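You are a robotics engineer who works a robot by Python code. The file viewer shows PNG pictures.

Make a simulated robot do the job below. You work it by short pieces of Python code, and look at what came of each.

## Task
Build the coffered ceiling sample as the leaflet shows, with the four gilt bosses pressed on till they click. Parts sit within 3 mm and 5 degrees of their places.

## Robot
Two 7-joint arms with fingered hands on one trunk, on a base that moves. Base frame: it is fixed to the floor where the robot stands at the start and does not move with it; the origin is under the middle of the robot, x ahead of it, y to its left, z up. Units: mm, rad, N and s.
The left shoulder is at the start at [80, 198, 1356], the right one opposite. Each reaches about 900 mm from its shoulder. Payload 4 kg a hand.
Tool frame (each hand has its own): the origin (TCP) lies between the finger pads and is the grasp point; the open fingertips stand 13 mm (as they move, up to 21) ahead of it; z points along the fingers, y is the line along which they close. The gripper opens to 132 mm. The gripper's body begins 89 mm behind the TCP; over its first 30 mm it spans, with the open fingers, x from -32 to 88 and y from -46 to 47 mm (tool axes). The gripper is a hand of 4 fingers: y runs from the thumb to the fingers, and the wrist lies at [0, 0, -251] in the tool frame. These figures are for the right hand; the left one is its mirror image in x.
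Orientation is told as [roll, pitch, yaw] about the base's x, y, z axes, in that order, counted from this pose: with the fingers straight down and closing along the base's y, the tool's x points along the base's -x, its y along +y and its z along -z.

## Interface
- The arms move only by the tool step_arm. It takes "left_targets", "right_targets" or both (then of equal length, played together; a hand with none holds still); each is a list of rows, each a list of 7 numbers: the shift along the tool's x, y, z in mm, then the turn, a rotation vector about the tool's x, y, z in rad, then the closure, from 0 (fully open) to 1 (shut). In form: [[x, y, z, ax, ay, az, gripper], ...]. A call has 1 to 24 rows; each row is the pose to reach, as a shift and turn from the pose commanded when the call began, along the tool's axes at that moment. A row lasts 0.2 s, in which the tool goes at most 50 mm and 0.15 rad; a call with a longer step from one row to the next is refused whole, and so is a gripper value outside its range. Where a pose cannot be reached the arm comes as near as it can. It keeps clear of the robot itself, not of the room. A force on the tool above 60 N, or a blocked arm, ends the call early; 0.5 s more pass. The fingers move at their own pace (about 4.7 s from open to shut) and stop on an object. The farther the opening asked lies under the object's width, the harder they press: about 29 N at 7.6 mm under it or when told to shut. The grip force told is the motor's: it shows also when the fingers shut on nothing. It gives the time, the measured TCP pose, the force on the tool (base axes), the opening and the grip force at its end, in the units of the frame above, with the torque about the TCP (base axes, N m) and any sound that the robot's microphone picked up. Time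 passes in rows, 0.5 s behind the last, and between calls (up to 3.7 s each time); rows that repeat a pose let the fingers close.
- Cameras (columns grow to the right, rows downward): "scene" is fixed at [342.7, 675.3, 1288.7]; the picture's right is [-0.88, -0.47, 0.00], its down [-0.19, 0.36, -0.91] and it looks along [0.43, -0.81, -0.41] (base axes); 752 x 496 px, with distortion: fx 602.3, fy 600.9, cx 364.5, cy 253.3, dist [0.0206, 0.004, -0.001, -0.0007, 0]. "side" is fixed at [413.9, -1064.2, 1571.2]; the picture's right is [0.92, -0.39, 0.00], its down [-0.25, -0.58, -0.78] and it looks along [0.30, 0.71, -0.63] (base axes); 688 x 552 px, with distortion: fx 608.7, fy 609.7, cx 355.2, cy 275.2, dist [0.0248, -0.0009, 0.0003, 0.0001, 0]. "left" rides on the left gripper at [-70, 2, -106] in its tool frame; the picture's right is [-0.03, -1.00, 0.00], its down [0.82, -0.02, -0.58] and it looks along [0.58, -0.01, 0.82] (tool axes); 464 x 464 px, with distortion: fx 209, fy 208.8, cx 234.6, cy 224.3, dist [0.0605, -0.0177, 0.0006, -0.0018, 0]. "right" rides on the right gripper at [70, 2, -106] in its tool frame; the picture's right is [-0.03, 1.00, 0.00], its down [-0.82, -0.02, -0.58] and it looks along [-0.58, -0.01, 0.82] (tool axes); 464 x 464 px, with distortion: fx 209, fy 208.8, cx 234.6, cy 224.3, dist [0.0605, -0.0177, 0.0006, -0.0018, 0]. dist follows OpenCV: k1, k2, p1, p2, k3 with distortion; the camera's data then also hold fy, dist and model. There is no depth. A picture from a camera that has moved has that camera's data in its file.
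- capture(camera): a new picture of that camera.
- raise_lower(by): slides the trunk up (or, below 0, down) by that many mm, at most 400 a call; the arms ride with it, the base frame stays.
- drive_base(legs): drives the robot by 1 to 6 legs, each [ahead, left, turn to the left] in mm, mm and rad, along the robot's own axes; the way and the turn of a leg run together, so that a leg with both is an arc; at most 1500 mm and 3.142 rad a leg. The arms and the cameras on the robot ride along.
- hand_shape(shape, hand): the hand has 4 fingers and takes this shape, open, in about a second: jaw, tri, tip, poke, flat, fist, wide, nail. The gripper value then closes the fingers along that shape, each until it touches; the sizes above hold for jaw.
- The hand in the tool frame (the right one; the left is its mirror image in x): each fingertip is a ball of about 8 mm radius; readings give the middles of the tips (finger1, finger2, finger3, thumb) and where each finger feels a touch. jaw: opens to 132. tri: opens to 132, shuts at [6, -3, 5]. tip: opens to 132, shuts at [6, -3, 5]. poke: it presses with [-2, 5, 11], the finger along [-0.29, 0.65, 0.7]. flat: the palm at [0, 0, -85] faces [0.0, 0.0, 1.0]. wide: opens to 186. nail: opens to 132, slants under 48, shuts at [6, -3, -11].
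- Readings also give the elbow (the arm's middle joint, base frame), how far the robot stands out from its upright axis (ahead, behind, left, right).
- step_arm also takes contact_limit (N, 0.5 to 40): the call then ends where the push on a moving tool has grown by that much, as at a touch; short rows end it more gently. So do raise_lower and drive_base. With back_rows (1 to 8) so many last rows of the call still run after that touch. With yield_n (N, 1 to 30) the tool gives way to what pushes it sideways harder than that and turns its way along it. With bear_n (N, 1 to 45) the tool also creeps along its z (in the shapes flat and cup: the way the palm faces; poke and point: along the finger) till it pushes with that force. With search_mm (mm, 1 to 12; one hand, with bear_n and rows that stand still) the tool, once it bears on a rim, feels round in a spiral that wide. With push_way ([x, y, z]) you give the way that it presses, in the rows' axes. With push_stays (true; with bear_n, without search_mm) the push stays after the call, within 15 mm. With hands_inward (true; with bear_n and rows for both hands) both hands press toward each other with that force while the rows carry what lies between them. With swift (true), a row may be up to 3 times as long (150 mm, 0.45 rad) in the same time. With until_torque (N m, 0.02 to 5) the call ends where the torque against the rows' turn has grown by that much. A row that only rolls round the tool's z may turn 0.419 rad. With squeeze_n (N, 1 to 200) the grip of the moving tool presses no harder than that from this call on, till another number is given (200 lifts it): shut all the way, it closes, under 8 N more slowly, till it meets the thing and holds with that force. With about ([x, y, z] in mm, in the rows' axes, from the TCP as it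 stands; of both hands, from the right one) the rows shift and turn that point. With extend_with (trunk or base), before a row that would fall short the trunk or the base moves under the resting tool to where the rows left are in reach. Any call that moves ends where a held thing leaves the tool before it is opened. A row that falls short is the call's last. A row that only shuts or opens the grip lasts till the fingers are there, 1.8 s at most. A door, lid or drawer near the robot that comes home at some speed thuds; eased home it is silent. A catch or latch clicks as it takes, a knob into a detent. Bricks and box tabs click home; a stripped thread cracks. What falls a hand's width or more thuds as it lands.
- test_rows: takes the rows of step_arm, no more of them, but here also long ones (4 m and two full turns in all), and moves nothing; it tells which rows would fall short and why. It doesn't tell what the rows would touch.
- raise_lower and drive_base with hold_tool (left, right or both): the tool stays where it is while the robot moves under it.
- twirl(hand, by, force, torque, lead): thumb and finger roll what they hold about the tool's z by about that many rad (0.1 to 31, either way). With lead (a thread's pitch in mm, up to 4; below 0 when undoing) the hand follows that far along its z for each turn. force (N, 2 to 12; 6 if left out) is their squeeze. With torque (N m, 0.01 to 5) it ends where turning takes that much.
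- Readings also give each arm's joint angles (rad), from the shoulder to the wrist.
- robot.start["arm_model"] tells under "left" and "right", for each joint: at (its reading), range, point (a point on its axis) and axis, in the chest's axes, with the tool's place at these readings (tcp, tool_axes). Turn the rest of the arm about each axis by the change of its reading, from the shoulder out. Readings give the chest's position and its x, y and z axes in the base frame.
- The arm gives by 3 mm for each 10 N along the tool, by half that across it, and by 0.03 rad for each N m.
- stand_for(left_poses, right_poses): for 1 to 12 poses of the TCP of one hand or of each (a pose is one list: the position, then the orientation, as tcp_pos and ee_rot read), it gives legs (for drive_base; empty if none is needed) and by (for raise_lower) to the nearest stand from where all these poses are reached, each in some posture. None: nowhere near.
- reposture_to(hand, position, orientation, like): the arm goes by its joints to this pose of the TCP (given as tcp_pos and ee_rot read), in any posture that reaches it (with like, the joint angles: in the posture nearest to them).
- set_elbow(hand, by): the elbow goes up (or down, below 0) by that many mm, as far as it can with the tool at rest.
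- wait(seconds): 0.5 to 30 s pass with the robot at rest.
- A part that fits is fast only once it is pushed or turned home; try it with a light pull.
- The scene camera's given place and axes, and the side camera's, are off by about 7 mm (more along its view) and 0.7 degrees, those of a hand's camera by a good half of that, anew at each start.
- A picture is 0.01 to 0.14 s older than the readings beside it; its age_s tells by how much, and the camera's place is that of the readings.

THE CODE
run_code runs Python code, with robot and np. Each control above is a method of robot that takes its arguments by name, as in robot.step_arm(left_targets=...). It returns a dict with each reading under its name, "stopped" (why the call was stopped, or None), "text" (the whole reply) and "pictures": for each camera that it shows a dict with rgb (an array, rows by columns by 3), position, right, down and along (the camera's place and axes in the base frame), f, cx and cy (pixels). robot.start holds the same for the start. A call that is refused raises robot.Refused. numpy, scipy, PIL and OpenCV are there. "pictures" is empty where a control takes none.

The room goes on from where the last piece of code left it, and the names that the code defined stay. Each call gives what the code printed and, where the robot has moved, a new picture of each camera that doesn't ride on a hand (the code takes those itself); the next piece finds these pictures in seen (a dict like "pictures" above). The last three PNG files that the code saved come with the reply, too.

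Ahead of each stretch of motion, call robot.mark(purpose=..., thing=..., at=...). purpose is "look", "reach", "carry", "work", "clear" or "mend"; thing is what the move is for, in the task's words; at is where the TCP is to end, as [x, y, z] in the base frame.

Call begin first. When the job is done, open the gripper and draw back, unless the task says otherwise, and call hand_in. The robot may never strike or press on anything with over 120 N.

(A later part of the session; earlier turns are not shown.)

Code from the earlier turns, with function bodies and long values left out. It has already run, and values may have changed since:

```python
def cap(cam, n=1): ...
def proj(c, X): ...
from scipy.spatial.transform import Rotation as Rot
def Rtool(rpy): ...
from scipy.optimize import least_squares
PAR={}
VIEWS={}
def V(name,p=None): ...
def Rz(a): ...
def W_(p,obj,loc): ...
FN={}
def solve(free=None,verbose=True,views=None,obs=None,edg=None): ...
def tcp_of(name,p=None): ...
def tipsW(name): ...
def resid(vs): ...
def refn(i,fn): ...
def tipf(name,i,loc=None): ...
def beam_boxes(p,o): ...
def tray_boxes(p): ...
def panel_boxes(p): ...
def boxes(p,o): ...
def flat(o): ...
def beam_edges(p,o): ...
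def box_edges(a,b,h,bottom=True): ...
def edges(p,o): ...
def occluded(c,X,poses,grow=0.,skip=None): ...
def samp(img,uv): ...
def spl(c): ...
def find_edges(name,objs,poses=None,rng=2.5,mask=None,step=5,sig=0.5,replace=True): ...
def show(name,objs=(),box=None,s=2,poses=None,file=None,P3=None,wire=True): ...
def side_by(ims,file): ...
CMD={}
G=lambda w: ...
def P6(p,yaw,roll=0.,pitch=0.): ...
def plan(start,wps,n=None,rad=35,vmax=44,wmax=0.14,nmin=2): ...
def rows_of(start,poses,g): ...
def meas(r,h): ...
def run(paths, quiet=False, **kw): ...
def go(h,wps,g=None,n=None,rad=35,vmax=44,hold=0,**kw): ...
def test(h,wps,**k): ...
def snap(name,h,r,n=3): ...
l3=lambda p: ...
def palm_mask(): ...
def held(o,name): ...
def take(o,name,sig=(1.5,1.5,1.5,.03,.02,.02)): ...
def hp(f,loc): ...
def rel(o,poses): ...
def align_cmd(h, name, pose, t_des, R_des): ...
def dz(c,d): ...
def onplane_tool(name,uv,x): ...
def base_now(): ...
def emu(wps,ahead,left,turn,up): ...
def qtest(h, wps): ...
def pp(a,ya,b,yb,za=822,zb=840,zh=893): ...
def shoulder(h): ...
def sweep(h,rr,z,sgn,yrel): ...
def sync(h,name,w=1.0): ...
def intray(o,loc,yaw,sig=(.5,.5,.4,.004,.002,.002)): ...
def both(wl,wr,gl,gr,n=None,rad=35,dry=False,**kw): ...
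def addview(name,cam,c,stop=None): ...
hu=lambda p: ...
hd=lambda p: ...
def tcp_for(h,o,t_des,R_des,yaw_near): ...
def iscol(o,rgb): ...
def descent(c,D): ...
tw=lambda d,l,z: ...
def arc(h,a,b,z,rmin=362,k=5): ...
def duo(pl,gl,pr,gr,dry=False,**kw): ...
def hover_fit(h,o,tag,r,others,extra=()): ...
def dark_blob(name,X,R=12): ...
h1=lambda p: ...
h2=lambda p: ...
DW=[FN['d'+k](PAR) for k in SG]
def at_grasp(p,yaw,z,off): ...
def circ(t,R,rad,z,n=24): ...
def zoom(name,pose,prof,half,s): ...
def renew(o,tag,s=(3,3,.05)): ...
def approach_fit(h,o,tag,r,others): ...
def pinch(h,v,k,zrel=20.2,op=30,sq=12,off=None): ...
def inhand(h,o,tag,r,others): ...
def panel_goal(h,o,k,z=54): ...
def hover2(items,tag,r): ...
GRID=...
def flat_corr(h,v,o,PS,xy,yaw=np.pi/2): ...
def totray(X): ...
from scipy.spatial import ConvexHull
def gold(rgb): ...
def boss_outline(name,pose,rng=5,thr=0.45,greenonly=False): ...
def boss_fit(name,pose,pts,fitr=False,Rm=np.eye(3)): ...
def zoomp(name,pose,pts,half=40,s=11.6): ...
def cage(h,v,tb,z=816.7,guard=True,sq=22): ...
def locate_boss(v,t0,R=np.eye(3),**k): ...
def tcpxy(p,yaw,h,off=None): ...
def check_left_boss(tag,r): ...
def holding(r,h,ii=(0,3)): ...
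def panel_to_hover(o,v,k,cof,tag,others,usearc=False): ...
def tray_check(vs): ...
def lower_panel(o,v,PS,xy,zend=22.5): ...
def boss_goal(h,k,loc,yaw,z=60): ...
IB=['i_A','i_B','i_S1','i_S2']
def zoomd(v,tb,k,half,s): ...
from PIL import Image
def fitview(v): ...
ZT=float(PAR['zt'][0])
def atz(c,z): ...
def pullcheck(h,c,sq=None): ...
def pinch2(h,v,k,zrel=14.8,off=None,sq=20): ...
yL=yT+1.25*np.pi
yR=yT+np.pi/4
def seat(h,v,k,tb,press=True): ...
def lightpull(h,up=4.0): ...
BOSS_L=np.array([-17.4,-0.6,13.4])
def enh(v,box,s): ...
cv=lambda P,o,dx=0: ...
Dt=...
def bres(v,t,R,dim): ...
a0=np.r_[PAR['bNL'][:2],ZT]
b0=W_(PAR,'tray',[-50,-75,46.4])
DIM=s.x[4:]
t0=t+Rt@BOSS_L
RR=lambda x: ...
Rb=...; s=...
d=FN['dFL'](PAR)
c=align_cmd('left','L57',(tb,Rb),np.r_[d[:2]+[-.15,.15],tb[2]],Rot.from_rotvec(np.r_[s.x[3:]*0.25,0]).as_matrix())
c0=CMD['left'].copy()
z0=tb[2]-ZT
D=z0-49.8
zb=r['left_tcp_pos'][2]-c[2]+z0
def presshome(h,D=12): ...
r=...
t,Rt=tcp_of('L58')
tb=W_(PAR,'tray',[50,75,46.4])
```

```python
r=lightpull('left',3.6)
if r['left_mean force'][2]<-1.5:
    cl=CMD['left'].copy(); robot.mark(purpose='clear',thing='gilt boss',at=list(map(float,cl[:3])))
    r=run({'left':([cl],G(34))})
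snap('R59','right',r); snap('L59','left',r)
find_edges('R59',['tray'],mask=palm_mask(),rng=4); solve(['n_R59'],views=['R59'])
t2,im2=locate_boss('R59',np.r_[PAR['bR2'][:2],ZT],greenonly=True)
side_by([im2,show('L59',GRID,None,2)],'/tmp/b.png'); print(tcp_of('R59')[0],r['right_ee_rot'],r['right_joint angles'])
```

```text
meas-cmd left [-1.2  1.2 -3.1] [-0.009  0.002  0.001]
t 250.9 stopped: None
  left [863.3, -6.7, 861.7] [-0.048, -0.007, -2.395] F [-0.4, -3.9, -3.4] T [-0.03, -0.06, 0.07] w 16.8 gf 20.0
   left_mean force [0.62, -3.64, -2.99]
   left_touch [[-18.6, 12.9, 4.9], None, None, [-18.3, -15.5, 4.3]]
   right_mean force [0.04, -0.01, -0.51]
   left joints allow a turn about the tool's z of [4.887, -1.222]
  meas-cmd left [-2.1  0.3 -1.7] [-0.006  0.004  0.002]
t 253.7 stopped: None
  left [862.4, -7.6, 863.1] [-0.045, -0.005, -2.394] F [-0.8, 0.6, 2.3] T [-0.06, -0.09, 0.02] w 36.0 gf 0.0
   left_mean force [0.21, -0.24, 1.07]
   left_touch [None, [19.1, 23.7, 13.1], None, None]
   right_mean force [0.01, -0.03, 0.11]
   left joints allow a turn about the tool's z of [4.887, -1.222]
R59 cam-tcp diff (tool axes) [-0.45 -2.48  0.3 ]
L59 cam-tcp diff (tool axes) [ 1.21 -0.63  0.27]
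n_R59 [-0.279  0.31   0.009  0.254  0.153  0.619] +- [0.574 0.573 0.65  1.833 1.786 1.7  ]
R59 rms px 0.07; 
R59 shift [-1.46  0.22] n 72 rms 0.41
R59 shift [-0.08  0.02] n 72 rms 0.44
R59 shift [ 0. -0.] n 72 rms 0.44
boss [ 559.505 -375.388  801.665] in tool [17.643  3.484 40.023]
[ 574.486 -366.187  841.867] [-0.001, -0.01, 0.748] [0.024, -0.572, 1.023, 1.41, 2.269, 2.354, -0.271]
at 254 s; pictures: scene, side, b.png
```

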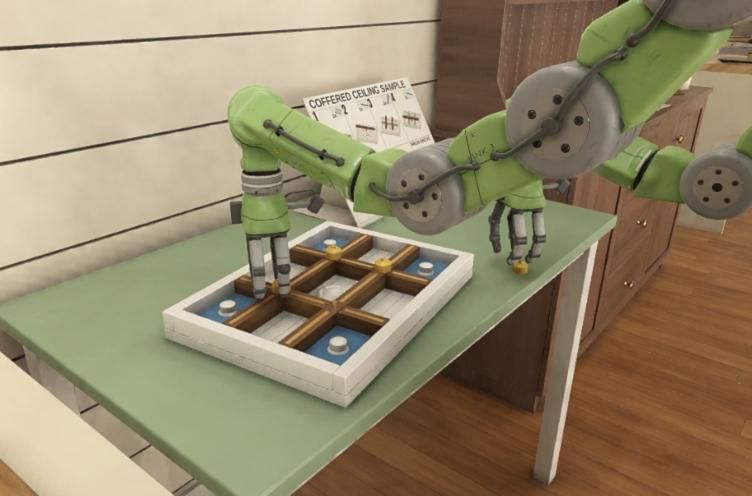

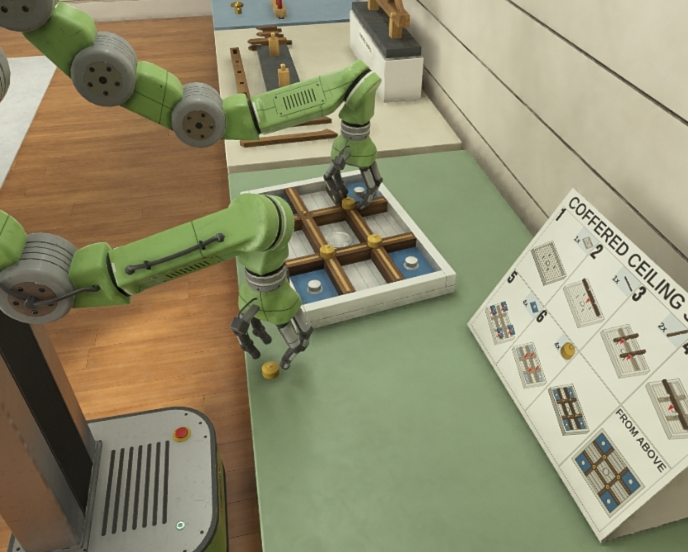

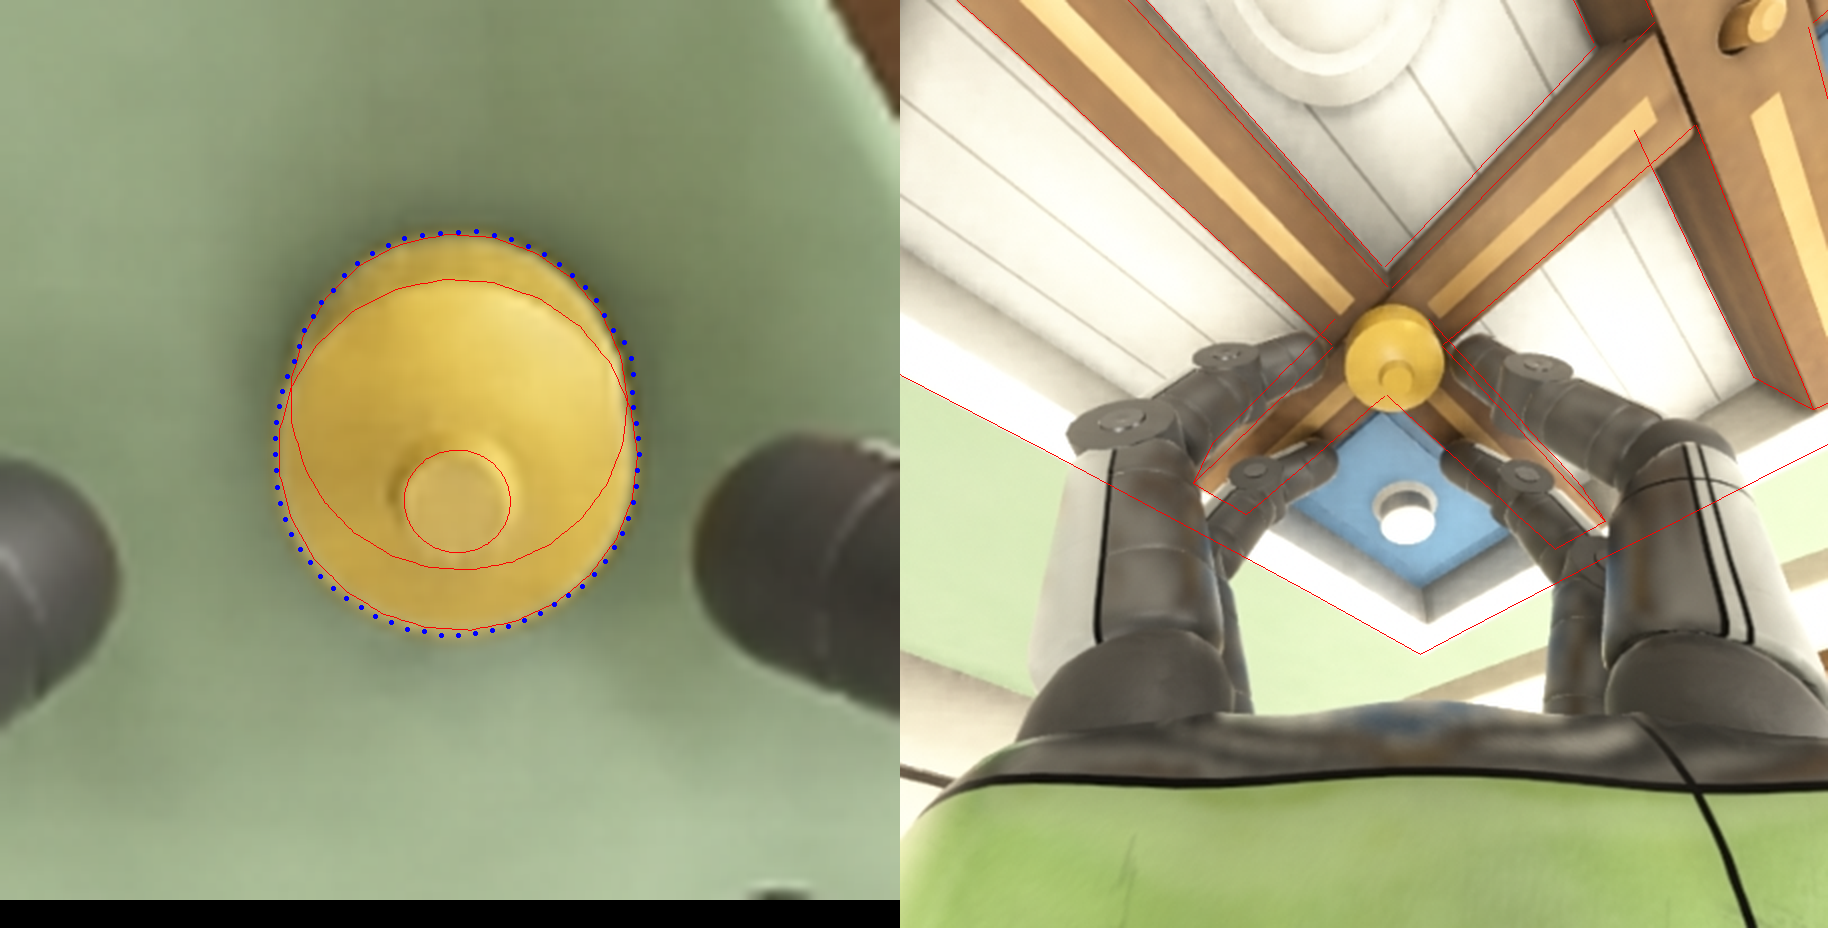

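```python
PAR['bR2'][:2]=t2[:2]
h='right'; sync(h,'R59'); c=CMD[h].copy(); g=at_grasp(PAR['bR2'],yR,ZT+14.8,[18,0.3]); D=c[2]-g[2]
robot.mark(purpose='reach',thing='gilt boss',at=list(map(float,g[:3])))
hs=list(np.linspace(D-3,4,5))+[1.5,0]
ps=[dz(g+(c-g)*[1,1,0,1,1,1]*max(0,1-(i+1)/3),x) for i,x in enumerate(hs)]
r=run({h:(ps,G(38))},contact_limit=4)
snap('R60','right',r); t2,im2=locate_boss('R60',np.r_[PAR['bR2'][:2],ZT],greenonly=True); t,Rt=tcp_of('R60'); loc=(t2-t)@Rt
if not r['stopped'] and abs(loc[0]-18)<1.8 and loc[2]<16.2:
    r=run({h:([g,g],1.0)},squeeze_n=20); print(r[h+'_fingertips'])
snap('R61','right',r); t2,im3=locate_boss('R61',t2,greenonly=True)
side_by([im2,im3],'/tmp/b.png')
```

```text
meas-cmd right [ 0.8  1.5 -0.4] [ 0.001  0.001 -0.001]
t 256.2 stopped: None
  right [573.7, -361.9, 816.1] [0.001, 0.001, 0.747] F [0.1, 0.0, -0.3] T [0.03, 0.0, 0.0] w 37.7 gf 0.2
   left_touch [None, [18.7, 24.7, 14.1], None, None]
   right joints allow a turn about the tool's z of [3.316, -2.967]
R60 cam-tcp diff (tool axes) [ 2.26 -0.63 -0.13]
R60 shift [0.54 0.07] n 72 rms 0.54
R60 shift [ 0.03 -0.01] n 72 rms 0.54
R60 shift [0. 0.] n 72 rms 0.53
boss [ 560.073 -375.323  801.665] in tool [17.973 -0.288 14.516]
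  meas-cmd right [ 0.8  1.5 -0.5] [ 0.001  0.001 -0.001]
t 258.4 stopped: None
  right [573.7, -361.9, 816.0] [0.001, 0.001, 0.747] F [0.9, -0.3, 1.1] T [-0.01, 0.01, -0.01] w 16.3 gf 19.9
   left_mean force [-1.22, 0.96, 4.13]
   left_touch [None, [19.5, 25.1, 13.6], None, None]
   right_mean force [-0.01, 0.05, 0.03]
   right_touch [[19.3, 12.8, 2.9], None, None, [17.9, -14.1, 3.2]]
   right joints allow a turn about the tool's z of [3.316, -2.967]
[[17.9, 17.3, 3.6], [-17.9, 5.3, 3.8], [-18.0, -3.4, 3.9], [18.1, -18.7, 4.6]]
R61 cam-tcp diff (tool axes) [ 2.26 -0.63 -0.13]
R61 shift [1.09 0.71] n 52 rms 1.9
R61 shift [0.06 0.09] n 52 rms 1.92
R61 shift [-0.19  0.07] n 47 rms 1.76
boss [ 561.032 -374.456  801.665] in tool [16.681 -0.304 14.415]
at 258 s; pictures: scene, side, b.png
```

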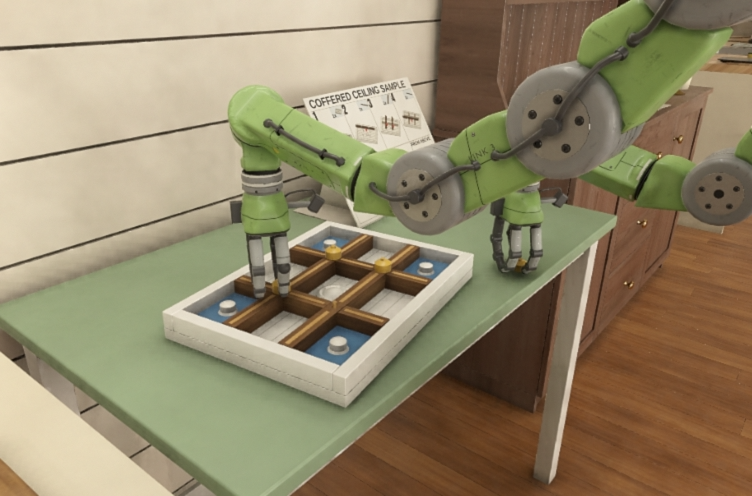

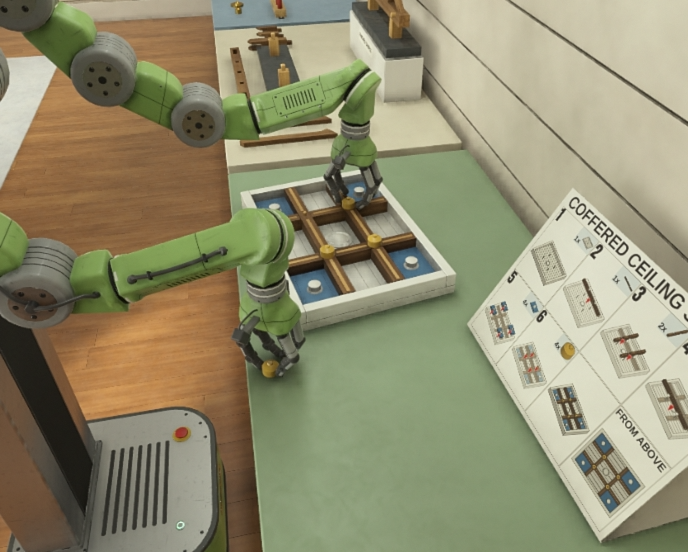

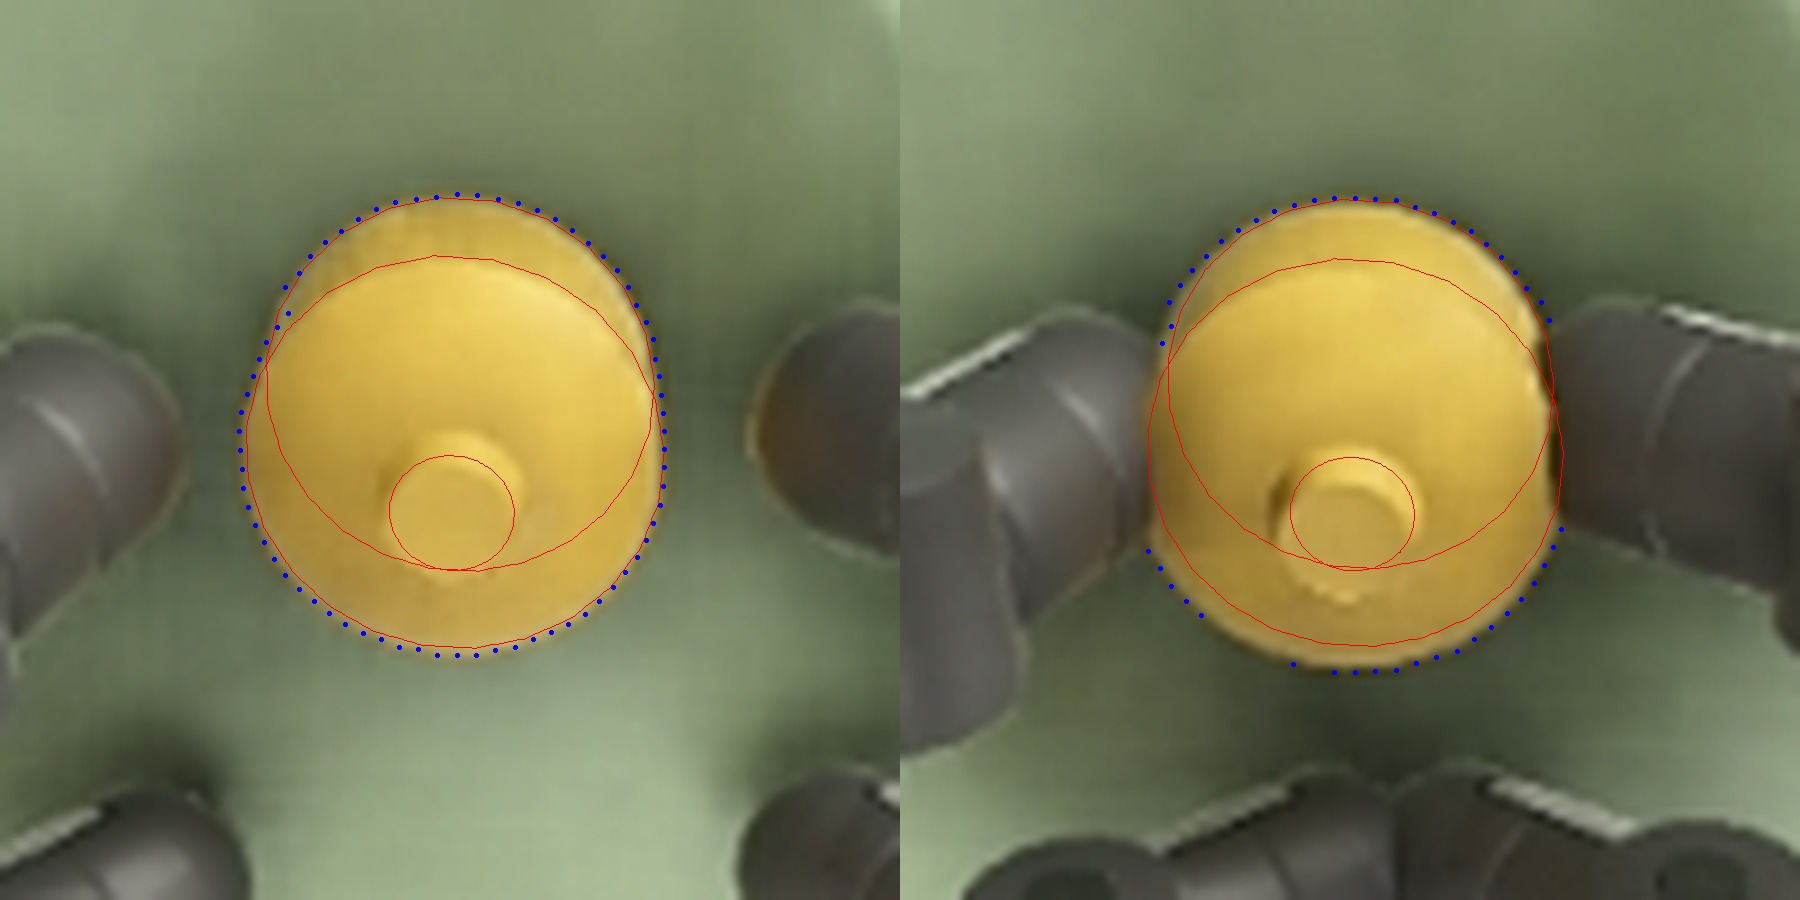

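```python
BOSS_R=np.array([17.9,-0.3,13.0])
cl=CMD['left'].copy(); cr=CMD['right'].copy()
gl=P6([760,250,1020],yL); gr=boss_goal('right','NL',BOSS_R,yR,z=65)
pr=plan(cr,[atz(cr,115),atz(gr,115),gr],rad=[40,30])
pl=plan(cl,[dz(cl,70),gl],rad=40,n=len(pr)-3)
gL=np.interp(np.arange(len(pl)),[0,2,len(pl)-1],[G(34),G(34),G(90)])
print(len(pl),len(pr),np.linalg.norm(pl[:,:2]-pr[:len(pl),:2],axis=1).round())
robot.mark(purpose='carry',thing='last gilt boss (left hand draws clear)',at=list(map(float,gr[:3])))
r=duo(pl,gL,pr,1.0)
snap('R62','right',r); fitview('R62'); solve(['n_R62']+IB,views=['R62'])
t,Rt=tcp_of('R62'); print(totray(t)); tb=t+Rt@BOSS_R; print(totray(tb))
show('R62',GRID,None,2,P3=DW,file='/tmp/a.png')
side_by([enh('R62',(196,148,256,208),15),Image.fromarray(VIEWS['R62'][1]['rgb']).crop((196,148,256,208)).resize((900,900),Image.BICUBIC)],'/tmp/b.png')
```

```text
11 14 [460. 460. 461. 440. 418. 399. 381. 366. 354. 333. 304.]
14 every row is in reach
left 
  meas-cmd left [-1.3 -1.1  1.1] [-0.007  0.006  0.005]
  meas-cmd right [ 0.2 -0.3 -1. ] [-0.001  0.005 -0.001]
t 262.3 stopped: None
  left [758.7, 248.9, 1021.1] [-0.007, 0.006, -2.389] F [0.0, -0.1, 0.6] T [0.03, -0.02, 0.01] w 86.7 gf 0.1
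  right [762.2, -3.0, 878.7] [-0.001, 0.005, 0.747] F [0.8, -0.3, 0.0] T [-0.01, 0.01, 0.02] w 16.6 gf 19.5
   right_touch [[19.0, 12.6, 2.8], None, None, [17.7, -12.4, 3.7]]
   left joints allow a turn about the tool's z of [3.84, -2.269]
   right joints allow a turn about the tool's z of [2.269, -3.665]
R62 cam-tcp diff (tool axes) [ 0.02 -0.18  0.55]
n_R62 [ 0.153  0.321 -0.699 -3.063  0.598  0.958] +- [0.169 0.182 0.1   0.848 0.861 0.589]
R62 rms px 0.33; 
n_R62 [-0.088 -0.261 -0.726 -1.164 -0.687  0.115] +- [0.307 0.461 0.21  1.373 1.206 1.191]
i_A [ 0.011  0.067  0.355  0.    -0.    -0.002] +- [0.266 0.4   0.146 0.002 0.001 0.002]
i_B [0.525 0.001 0.339 0.001 0.    0.001] +- [0.223 0.6   0.15  0.002 0.001 0.002]
i_S1 [ 0.02  -0.335  0.291 -0.     0.    -0.004] +- [0.168 0.319 0.148 0.002 0.001 0.002]
i_S2 [ 0.     0.62   0.279 -0.    -0.    -0.   ] +- [0.6   0.357 0.15  0.002 0.001 0.003]
R62 rms px 0.3; 
[-37.283  87.093  76.018]
[-49.763  74.161  63.114]
at 262 s; pictures: scene, side, a.png, b.png
```

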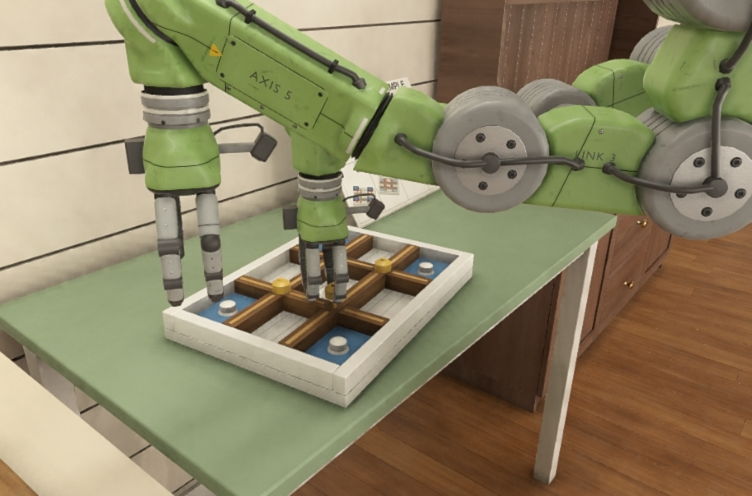

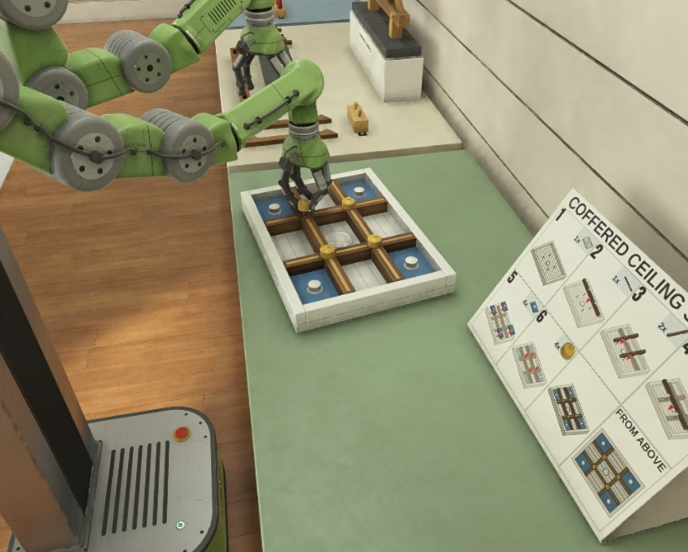

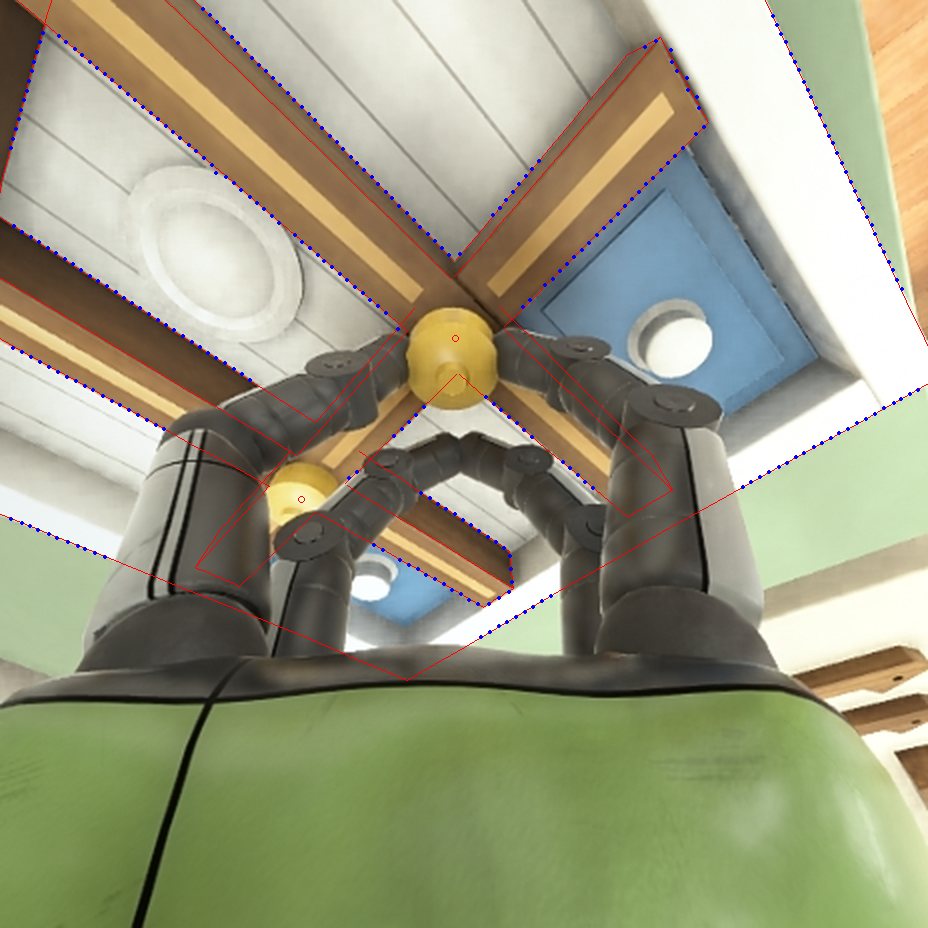

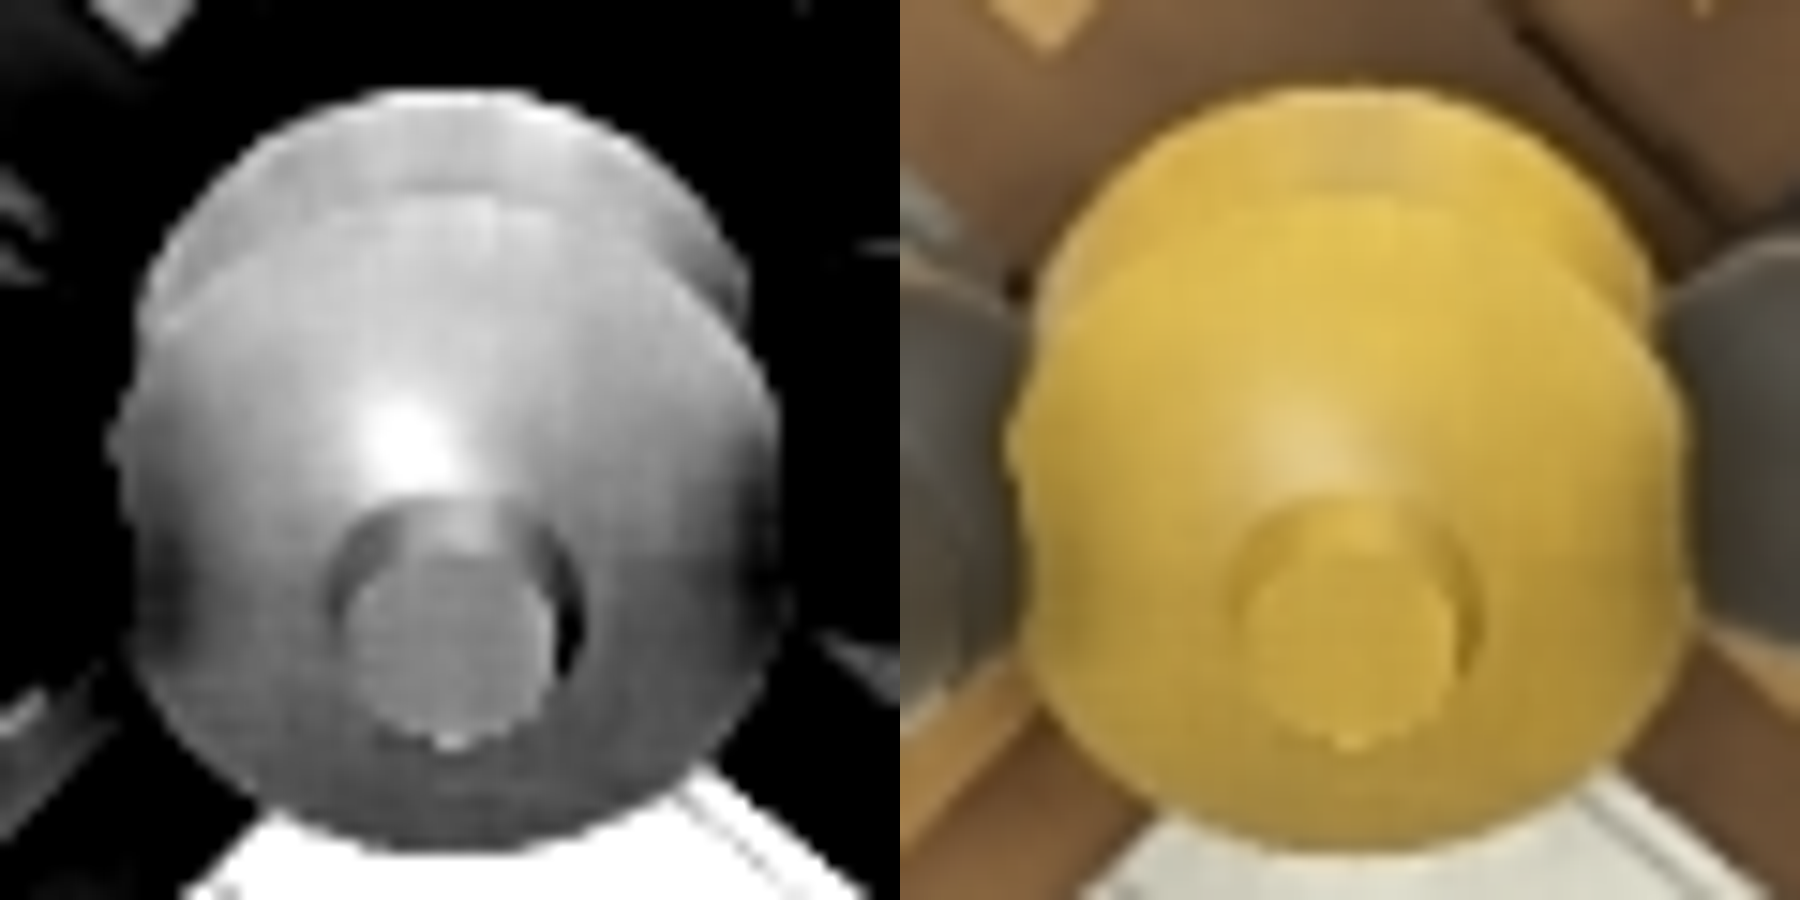

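```python
o=(196,148)
Dt['R62']=(cv([(455,84),(300,125),(185,225),(610,128),(720,235)],o),cv([(450,192),(290,228),(165,325),(108,440),(130,660),(272,815),(450,856),(690,770),(785,640),(778,400),(690,285)],o),cv([(447,648)],o))
t,Rt=tcp_of('R62'); t0=t+Rt@BOSS_R
s=least_squares(lambda x:np.r_[bres('R62',t0+x[:3],RR(x),DIM),x[2]*.2],[.1,.1,.1,.01,.01]); tb=t0+s.x[:3]; Rb=RR(s.x)
print(s.x.round(3),s.fun.std().round(2),totray(tb),totray(FN['dNL'](PAR)),(tb-t)@Rt)
addview('si62','side',cap('side',8)); addview('sc62','scene',cap('scene',8))
side_by([zoomd('si62',tb,'NL',24,13),zoomd('sc62',tb,'NL',24,13),zoomd('R62',tb,'NL',40,8)],'/tmp/b.png')
```

```text
[ 0.802  0.681  1.662 -0.012 -0.015] 0.23 [-48.987  74.872  64.776] [-49.999  75.     55.248] [16.857 -0.349 11.333]
at 262 s; pictures: b.png
```

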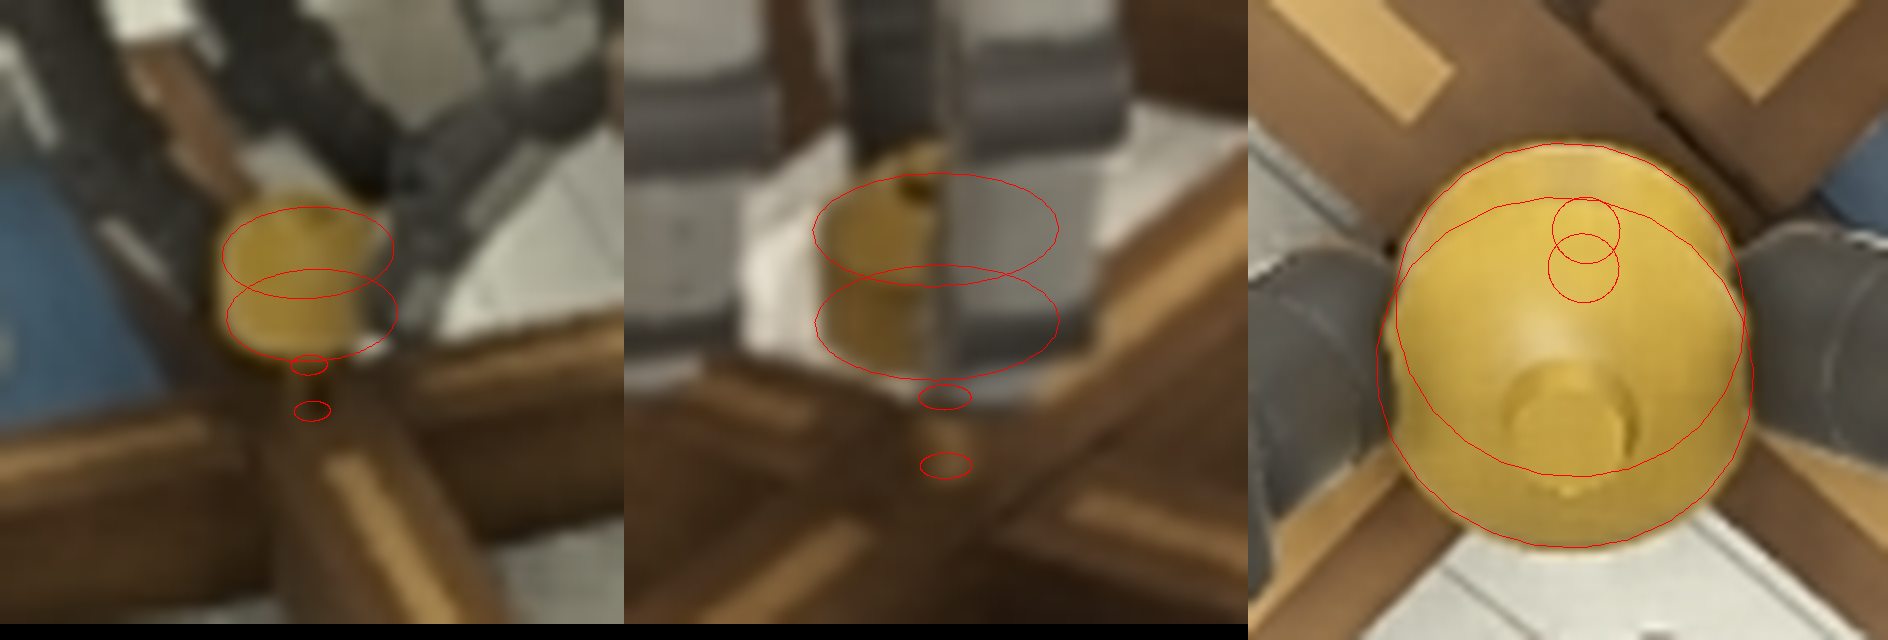

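```python
r,c=seat('right','R62','NL',tb-[.05,.05,.2]); print(r['right_fingertips'])
if r.get('heard'): r=lightpull('right',3.3)
snap('R63','right',r); fitview('R63'); t,Rt=tcp_of('R63'); print(totray(t))
tb=W_(PAR,'tray',[-50,75,46.4]); addview('si63','side',cap('side',8)); addview('sc63','scene',cap('scene',8))
side_by([zoomd('si63',tb,'NL',24,13),zoomd('sc63',tb,'NL',24,13),zoomd('R63',tb,'NL',40,8)],'/tmp/b.png')
```

```text
meas-cmd right [0.8 0.1 0.4] [ 0.001 -0.    -0.   ]
t 264.2 stopped: None
  right [762.1, -3.1, 863.3] [-0.001, 0.005, 0.747] F [0.1, -1.3, 0.5] T [-0.02, 0.02, 0.02] w 16.6 gf 20.0
   right_touch [[18.9, 13.1, 2.8], None, None, [18.5, -13.0, 2.8]]
   right joints allow a turn about the tool's z of [2.269, -3.84]
boss bottom ~ 50.19203369167451
  meas-cmd right [1.2 2.8 9.8] [ 0.003  0.002 -0.   ]
t 266.6 stopped: stopped in row 8 (right hand): the force on the tool changed by as much as was asked; the commanded pose now lies on the row's line, as far along as the tool got
  right [762.5, -0.4, 860.7] [0.001, 0.007, 0.747] F [-2.3, -0.8, 2.4] T [-0.03, 0.06, 0.0] w 17.3 gf 20.4
   right_touch [[19.6, 12.6, 3.7], None, None, [18.6, -14.2, 3.0]]
   right joints allow a turn about the tool's z of [2.269, -3.84]
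   stopped in row 8 (right hand) the force on the tool changed by as much as was asked; the commanded pose now lies on the row's line, as far along as the tool got
[[17.7, 17.0, 3.8], [-17.9, 5.3, 3.8], [-18.0, -3.4, 3.9], [18.1, -18.0, 4.0]]
R63 cam-tcp diff (tool axes) [ 0.44 -0.18  0.69]
n_R63 [-0.305 -1.388  0.674  0.768 -0.492  1.035] +- [0.141 0.155 0.117 0.936 0.787 0.707]
R63 rms px 0.32; 
[-37.473  88.669  59.424]
at 267 s; pictures: scene, side, b.png
```

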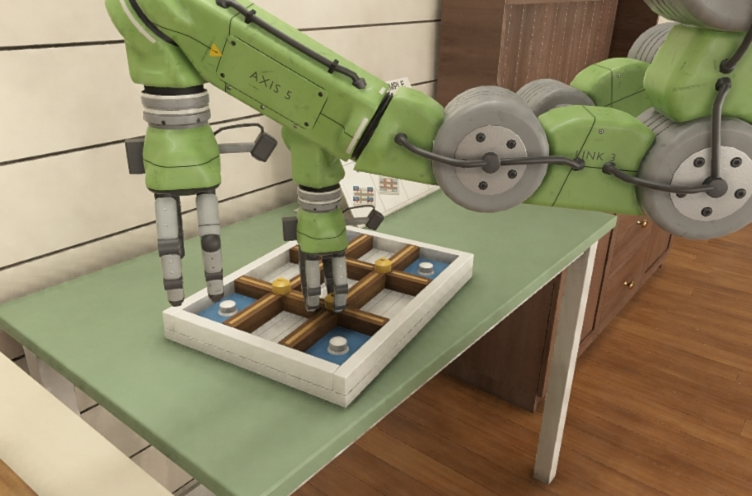

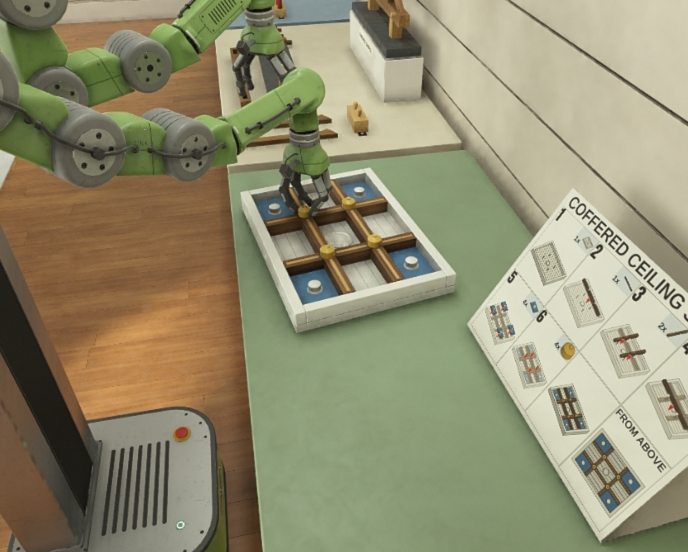

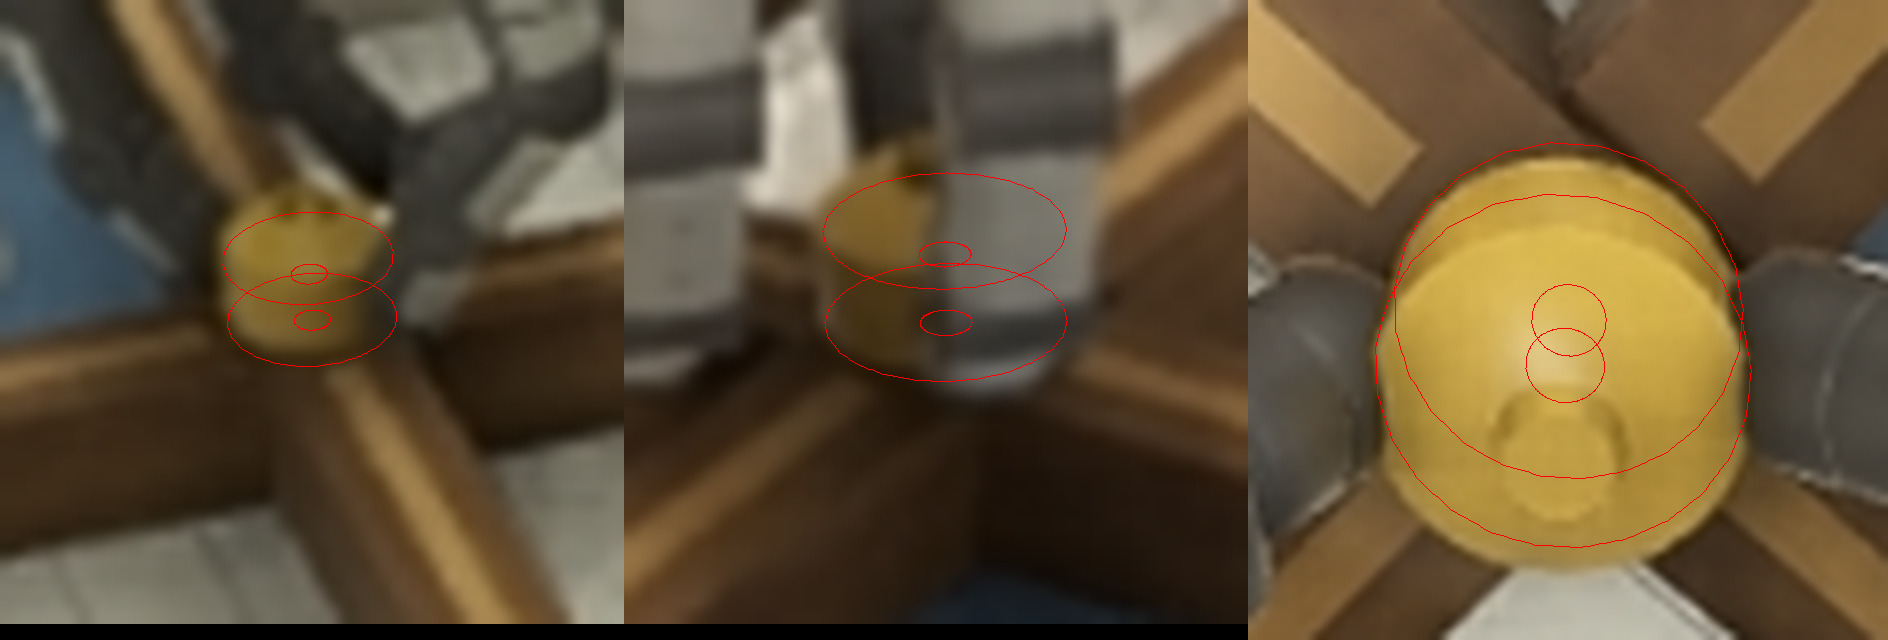

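```python
h='right'; sync(h,'R63')
c=CMD[h].copy(); d=FN['dNL'](PAR)
top=at_grasp(d,yR,ZT+87,[17.7,0])
robot.mark(purpose='reach',thing='top of the gilt boss',at=list(map(float,top[:3])))
ps=[c,dz(c,7),dz(c+(top-c)*[.5,.5,0,.5,.5,.5],18),top,top]
r=run({h:(ps,[G(34)]*3+[1,1])})
print(r[h+'_fingertips'])
snap('R64',h,r); fitview('R64'); t,Rt=tcp_of('R64'); print(totray(t),(d-t)@Rt)
tb=W_(PAR,'tray',[-50,75,48.9])
addview('sc64','scene',cap('scene',6)); addview('si64','side',cap('side',6))
side_by([zoomd('sc64',tb,'NL',28,11),zoomd('si64',tb,'NL',28,11),zoomd('R64',tb,'NL',56,5.5)],'/tmp/c.png')
```

```text
meas-cmd right [-0.8  0.8 -1.3] [-0.002 -0.005 -0.001]
t 268.9 stopped: None
  right [761.2, -2.2, 887.4] [-0.002, -0.005, 0.747] F [0.4, 0.6, -0.6] T [0.02, 0.01, 0.0] w 18.2 gf 0.0
   right joints allow a turn about the tool's z of [2.269, -3.665]
[[17.3, 16.3, 5.1], [-17.4, 16.8, 6.0], [-18.1, -16.0, 4.9], [18.5, -16.7, 5.6]]
R64 cam-tcp diff (tool axes) [ 1.11 -1.43  0.14]
n_R64 [ 0.348  0.026  0.091  0.939 -0.493 -0.603] +- [0.184 0.189 0.115 0.851 0.915 0.6  ]
R64 rms px 0.31; 
[-37.826  87.516  85.823] [17.641 -0.214 30.471]
at 269 s; pictures: scene, side, c.png
```

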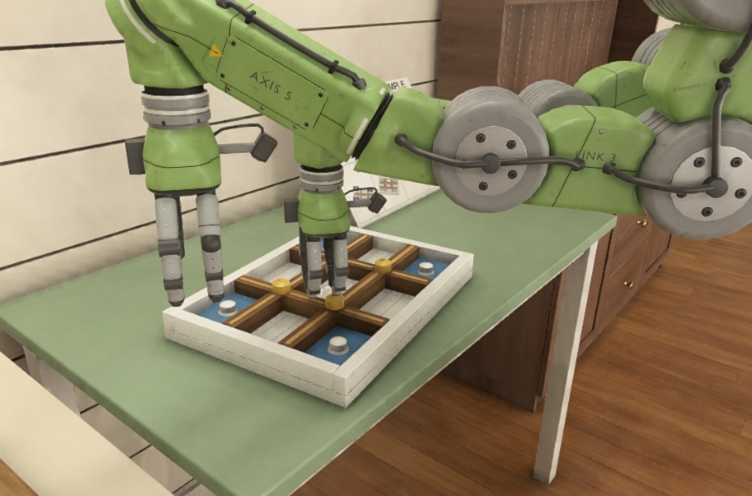

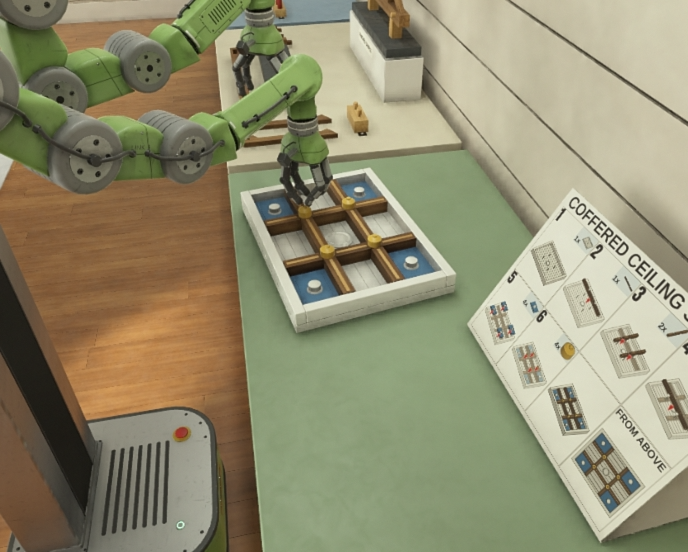

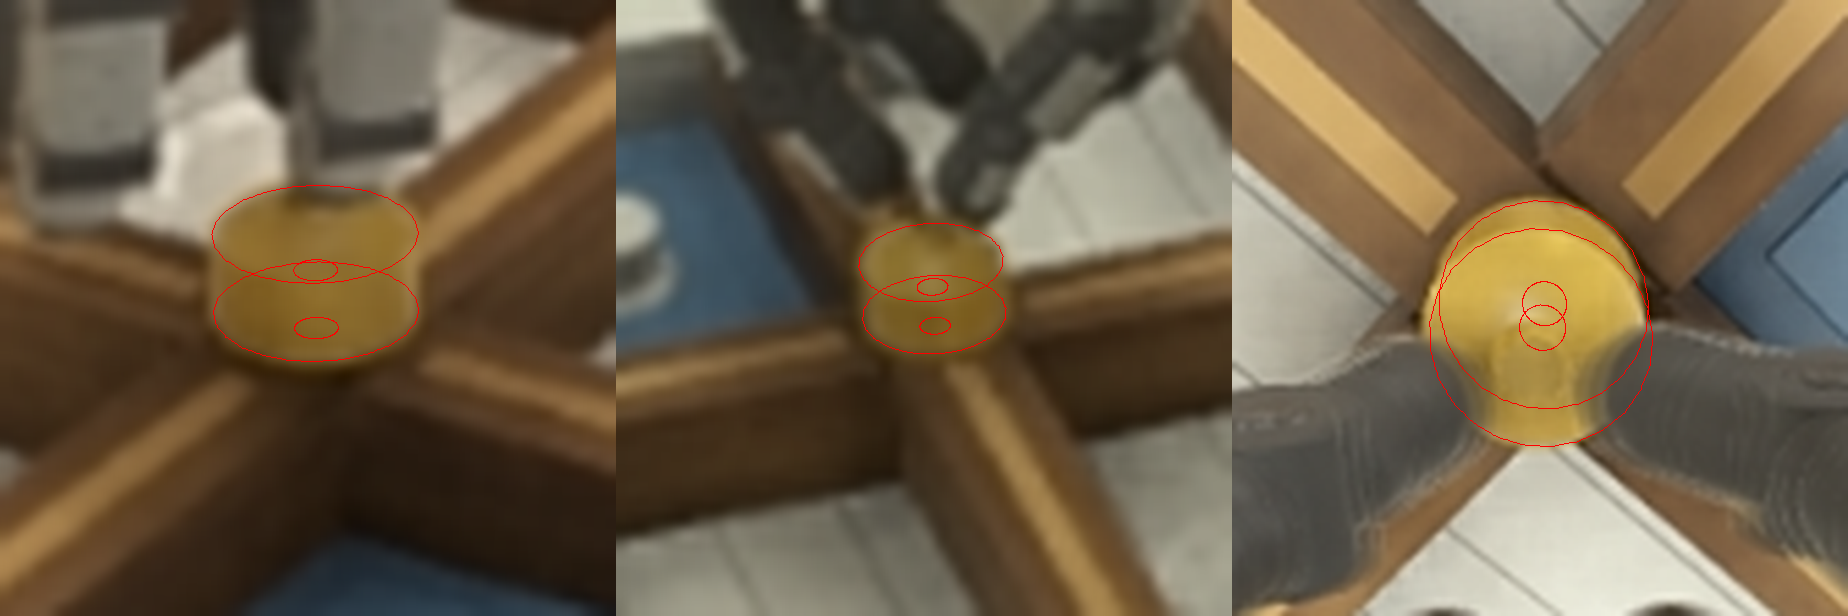

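```python
sync(h,'R64'); c=CMD[h].copy(); c[:2]=(d-Rtool(c[3:])@np.array([17.8,0.2,30]))[:2]
q=cap('right',1); Image.fromarray(q['rgb']).crop((170,110,290,230)).resize((600,600),Image.LANCZOS).save('/tmp/a.png')
robot.mark(purpose='work',thing='gilt boss (press till it clicks)',at=list(map(float,dz(c,-6)[:3])))
r=run({h:([dz(c,-x) for x in np.arange(1.5,19.6,1.5)],1.0)},contact_limit=22)
print(r[h+'_fingertips'])
snap('R65',h,r); fitview('R65'); t,Rt=tcp_of('R65'); print(totray(t),(d-t)@Rt)
tb=W_(PAR,'tray',[-50,75,46.4])
addview('sc65','scene',cap('scene',6)); addview('si65','side',cap('side',6))
side_by([zoomd('sc65',tb,'NL',28,11),zoomd('si65',tb,'NL',28,11),zoomd('R65',tb,'NL',56,5.5)],'/tmp/c.png')
```

```text
meas-cmd right [ 2.1  1.3 14.7] [ 0.002  0.007 -0.002]
t 272.6 stopped: stopped in row 13 (right hand): the force on the tool changed by as much as was asked; the commanded pose now lies on the row's line, as far along as the tool got
  right [764.2, -1.9, 882.7] [0.0, 0.001, 0.744] F [0.1, 1.5, 4.0] T [-0.03, 0.04, 0.0] w 0.0 gf 20.1
   right joints allow a turn about the tool's z of [2.269, -3.665]
   heard snap
   stopped in row 13 (right hand) the force on the tool changed by as much as was asked; the commanded pose now lies on the row's line, as far along as the tool got
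[[18.1, 3.8, 4.3], [-17.6, 5.3, 4.0], [-17.6, -4.2, 4.6], [18.2, -6.0, 5.0]]
R65 cam-tcp diff (tool axes) [0.3  1.18 0.37]
n_R65 [ 0.242 -0.276 -0.5    1.68   0.371 -2.191] +- [0.176 0.187 0.105 0.851 0.879 0.597]
R65 rms px 0.33; 
[-35.586  88.827  80.407] [19.968  0.26  25.162]
at 273 s; pictures: scene, side, a.png, c.png
```

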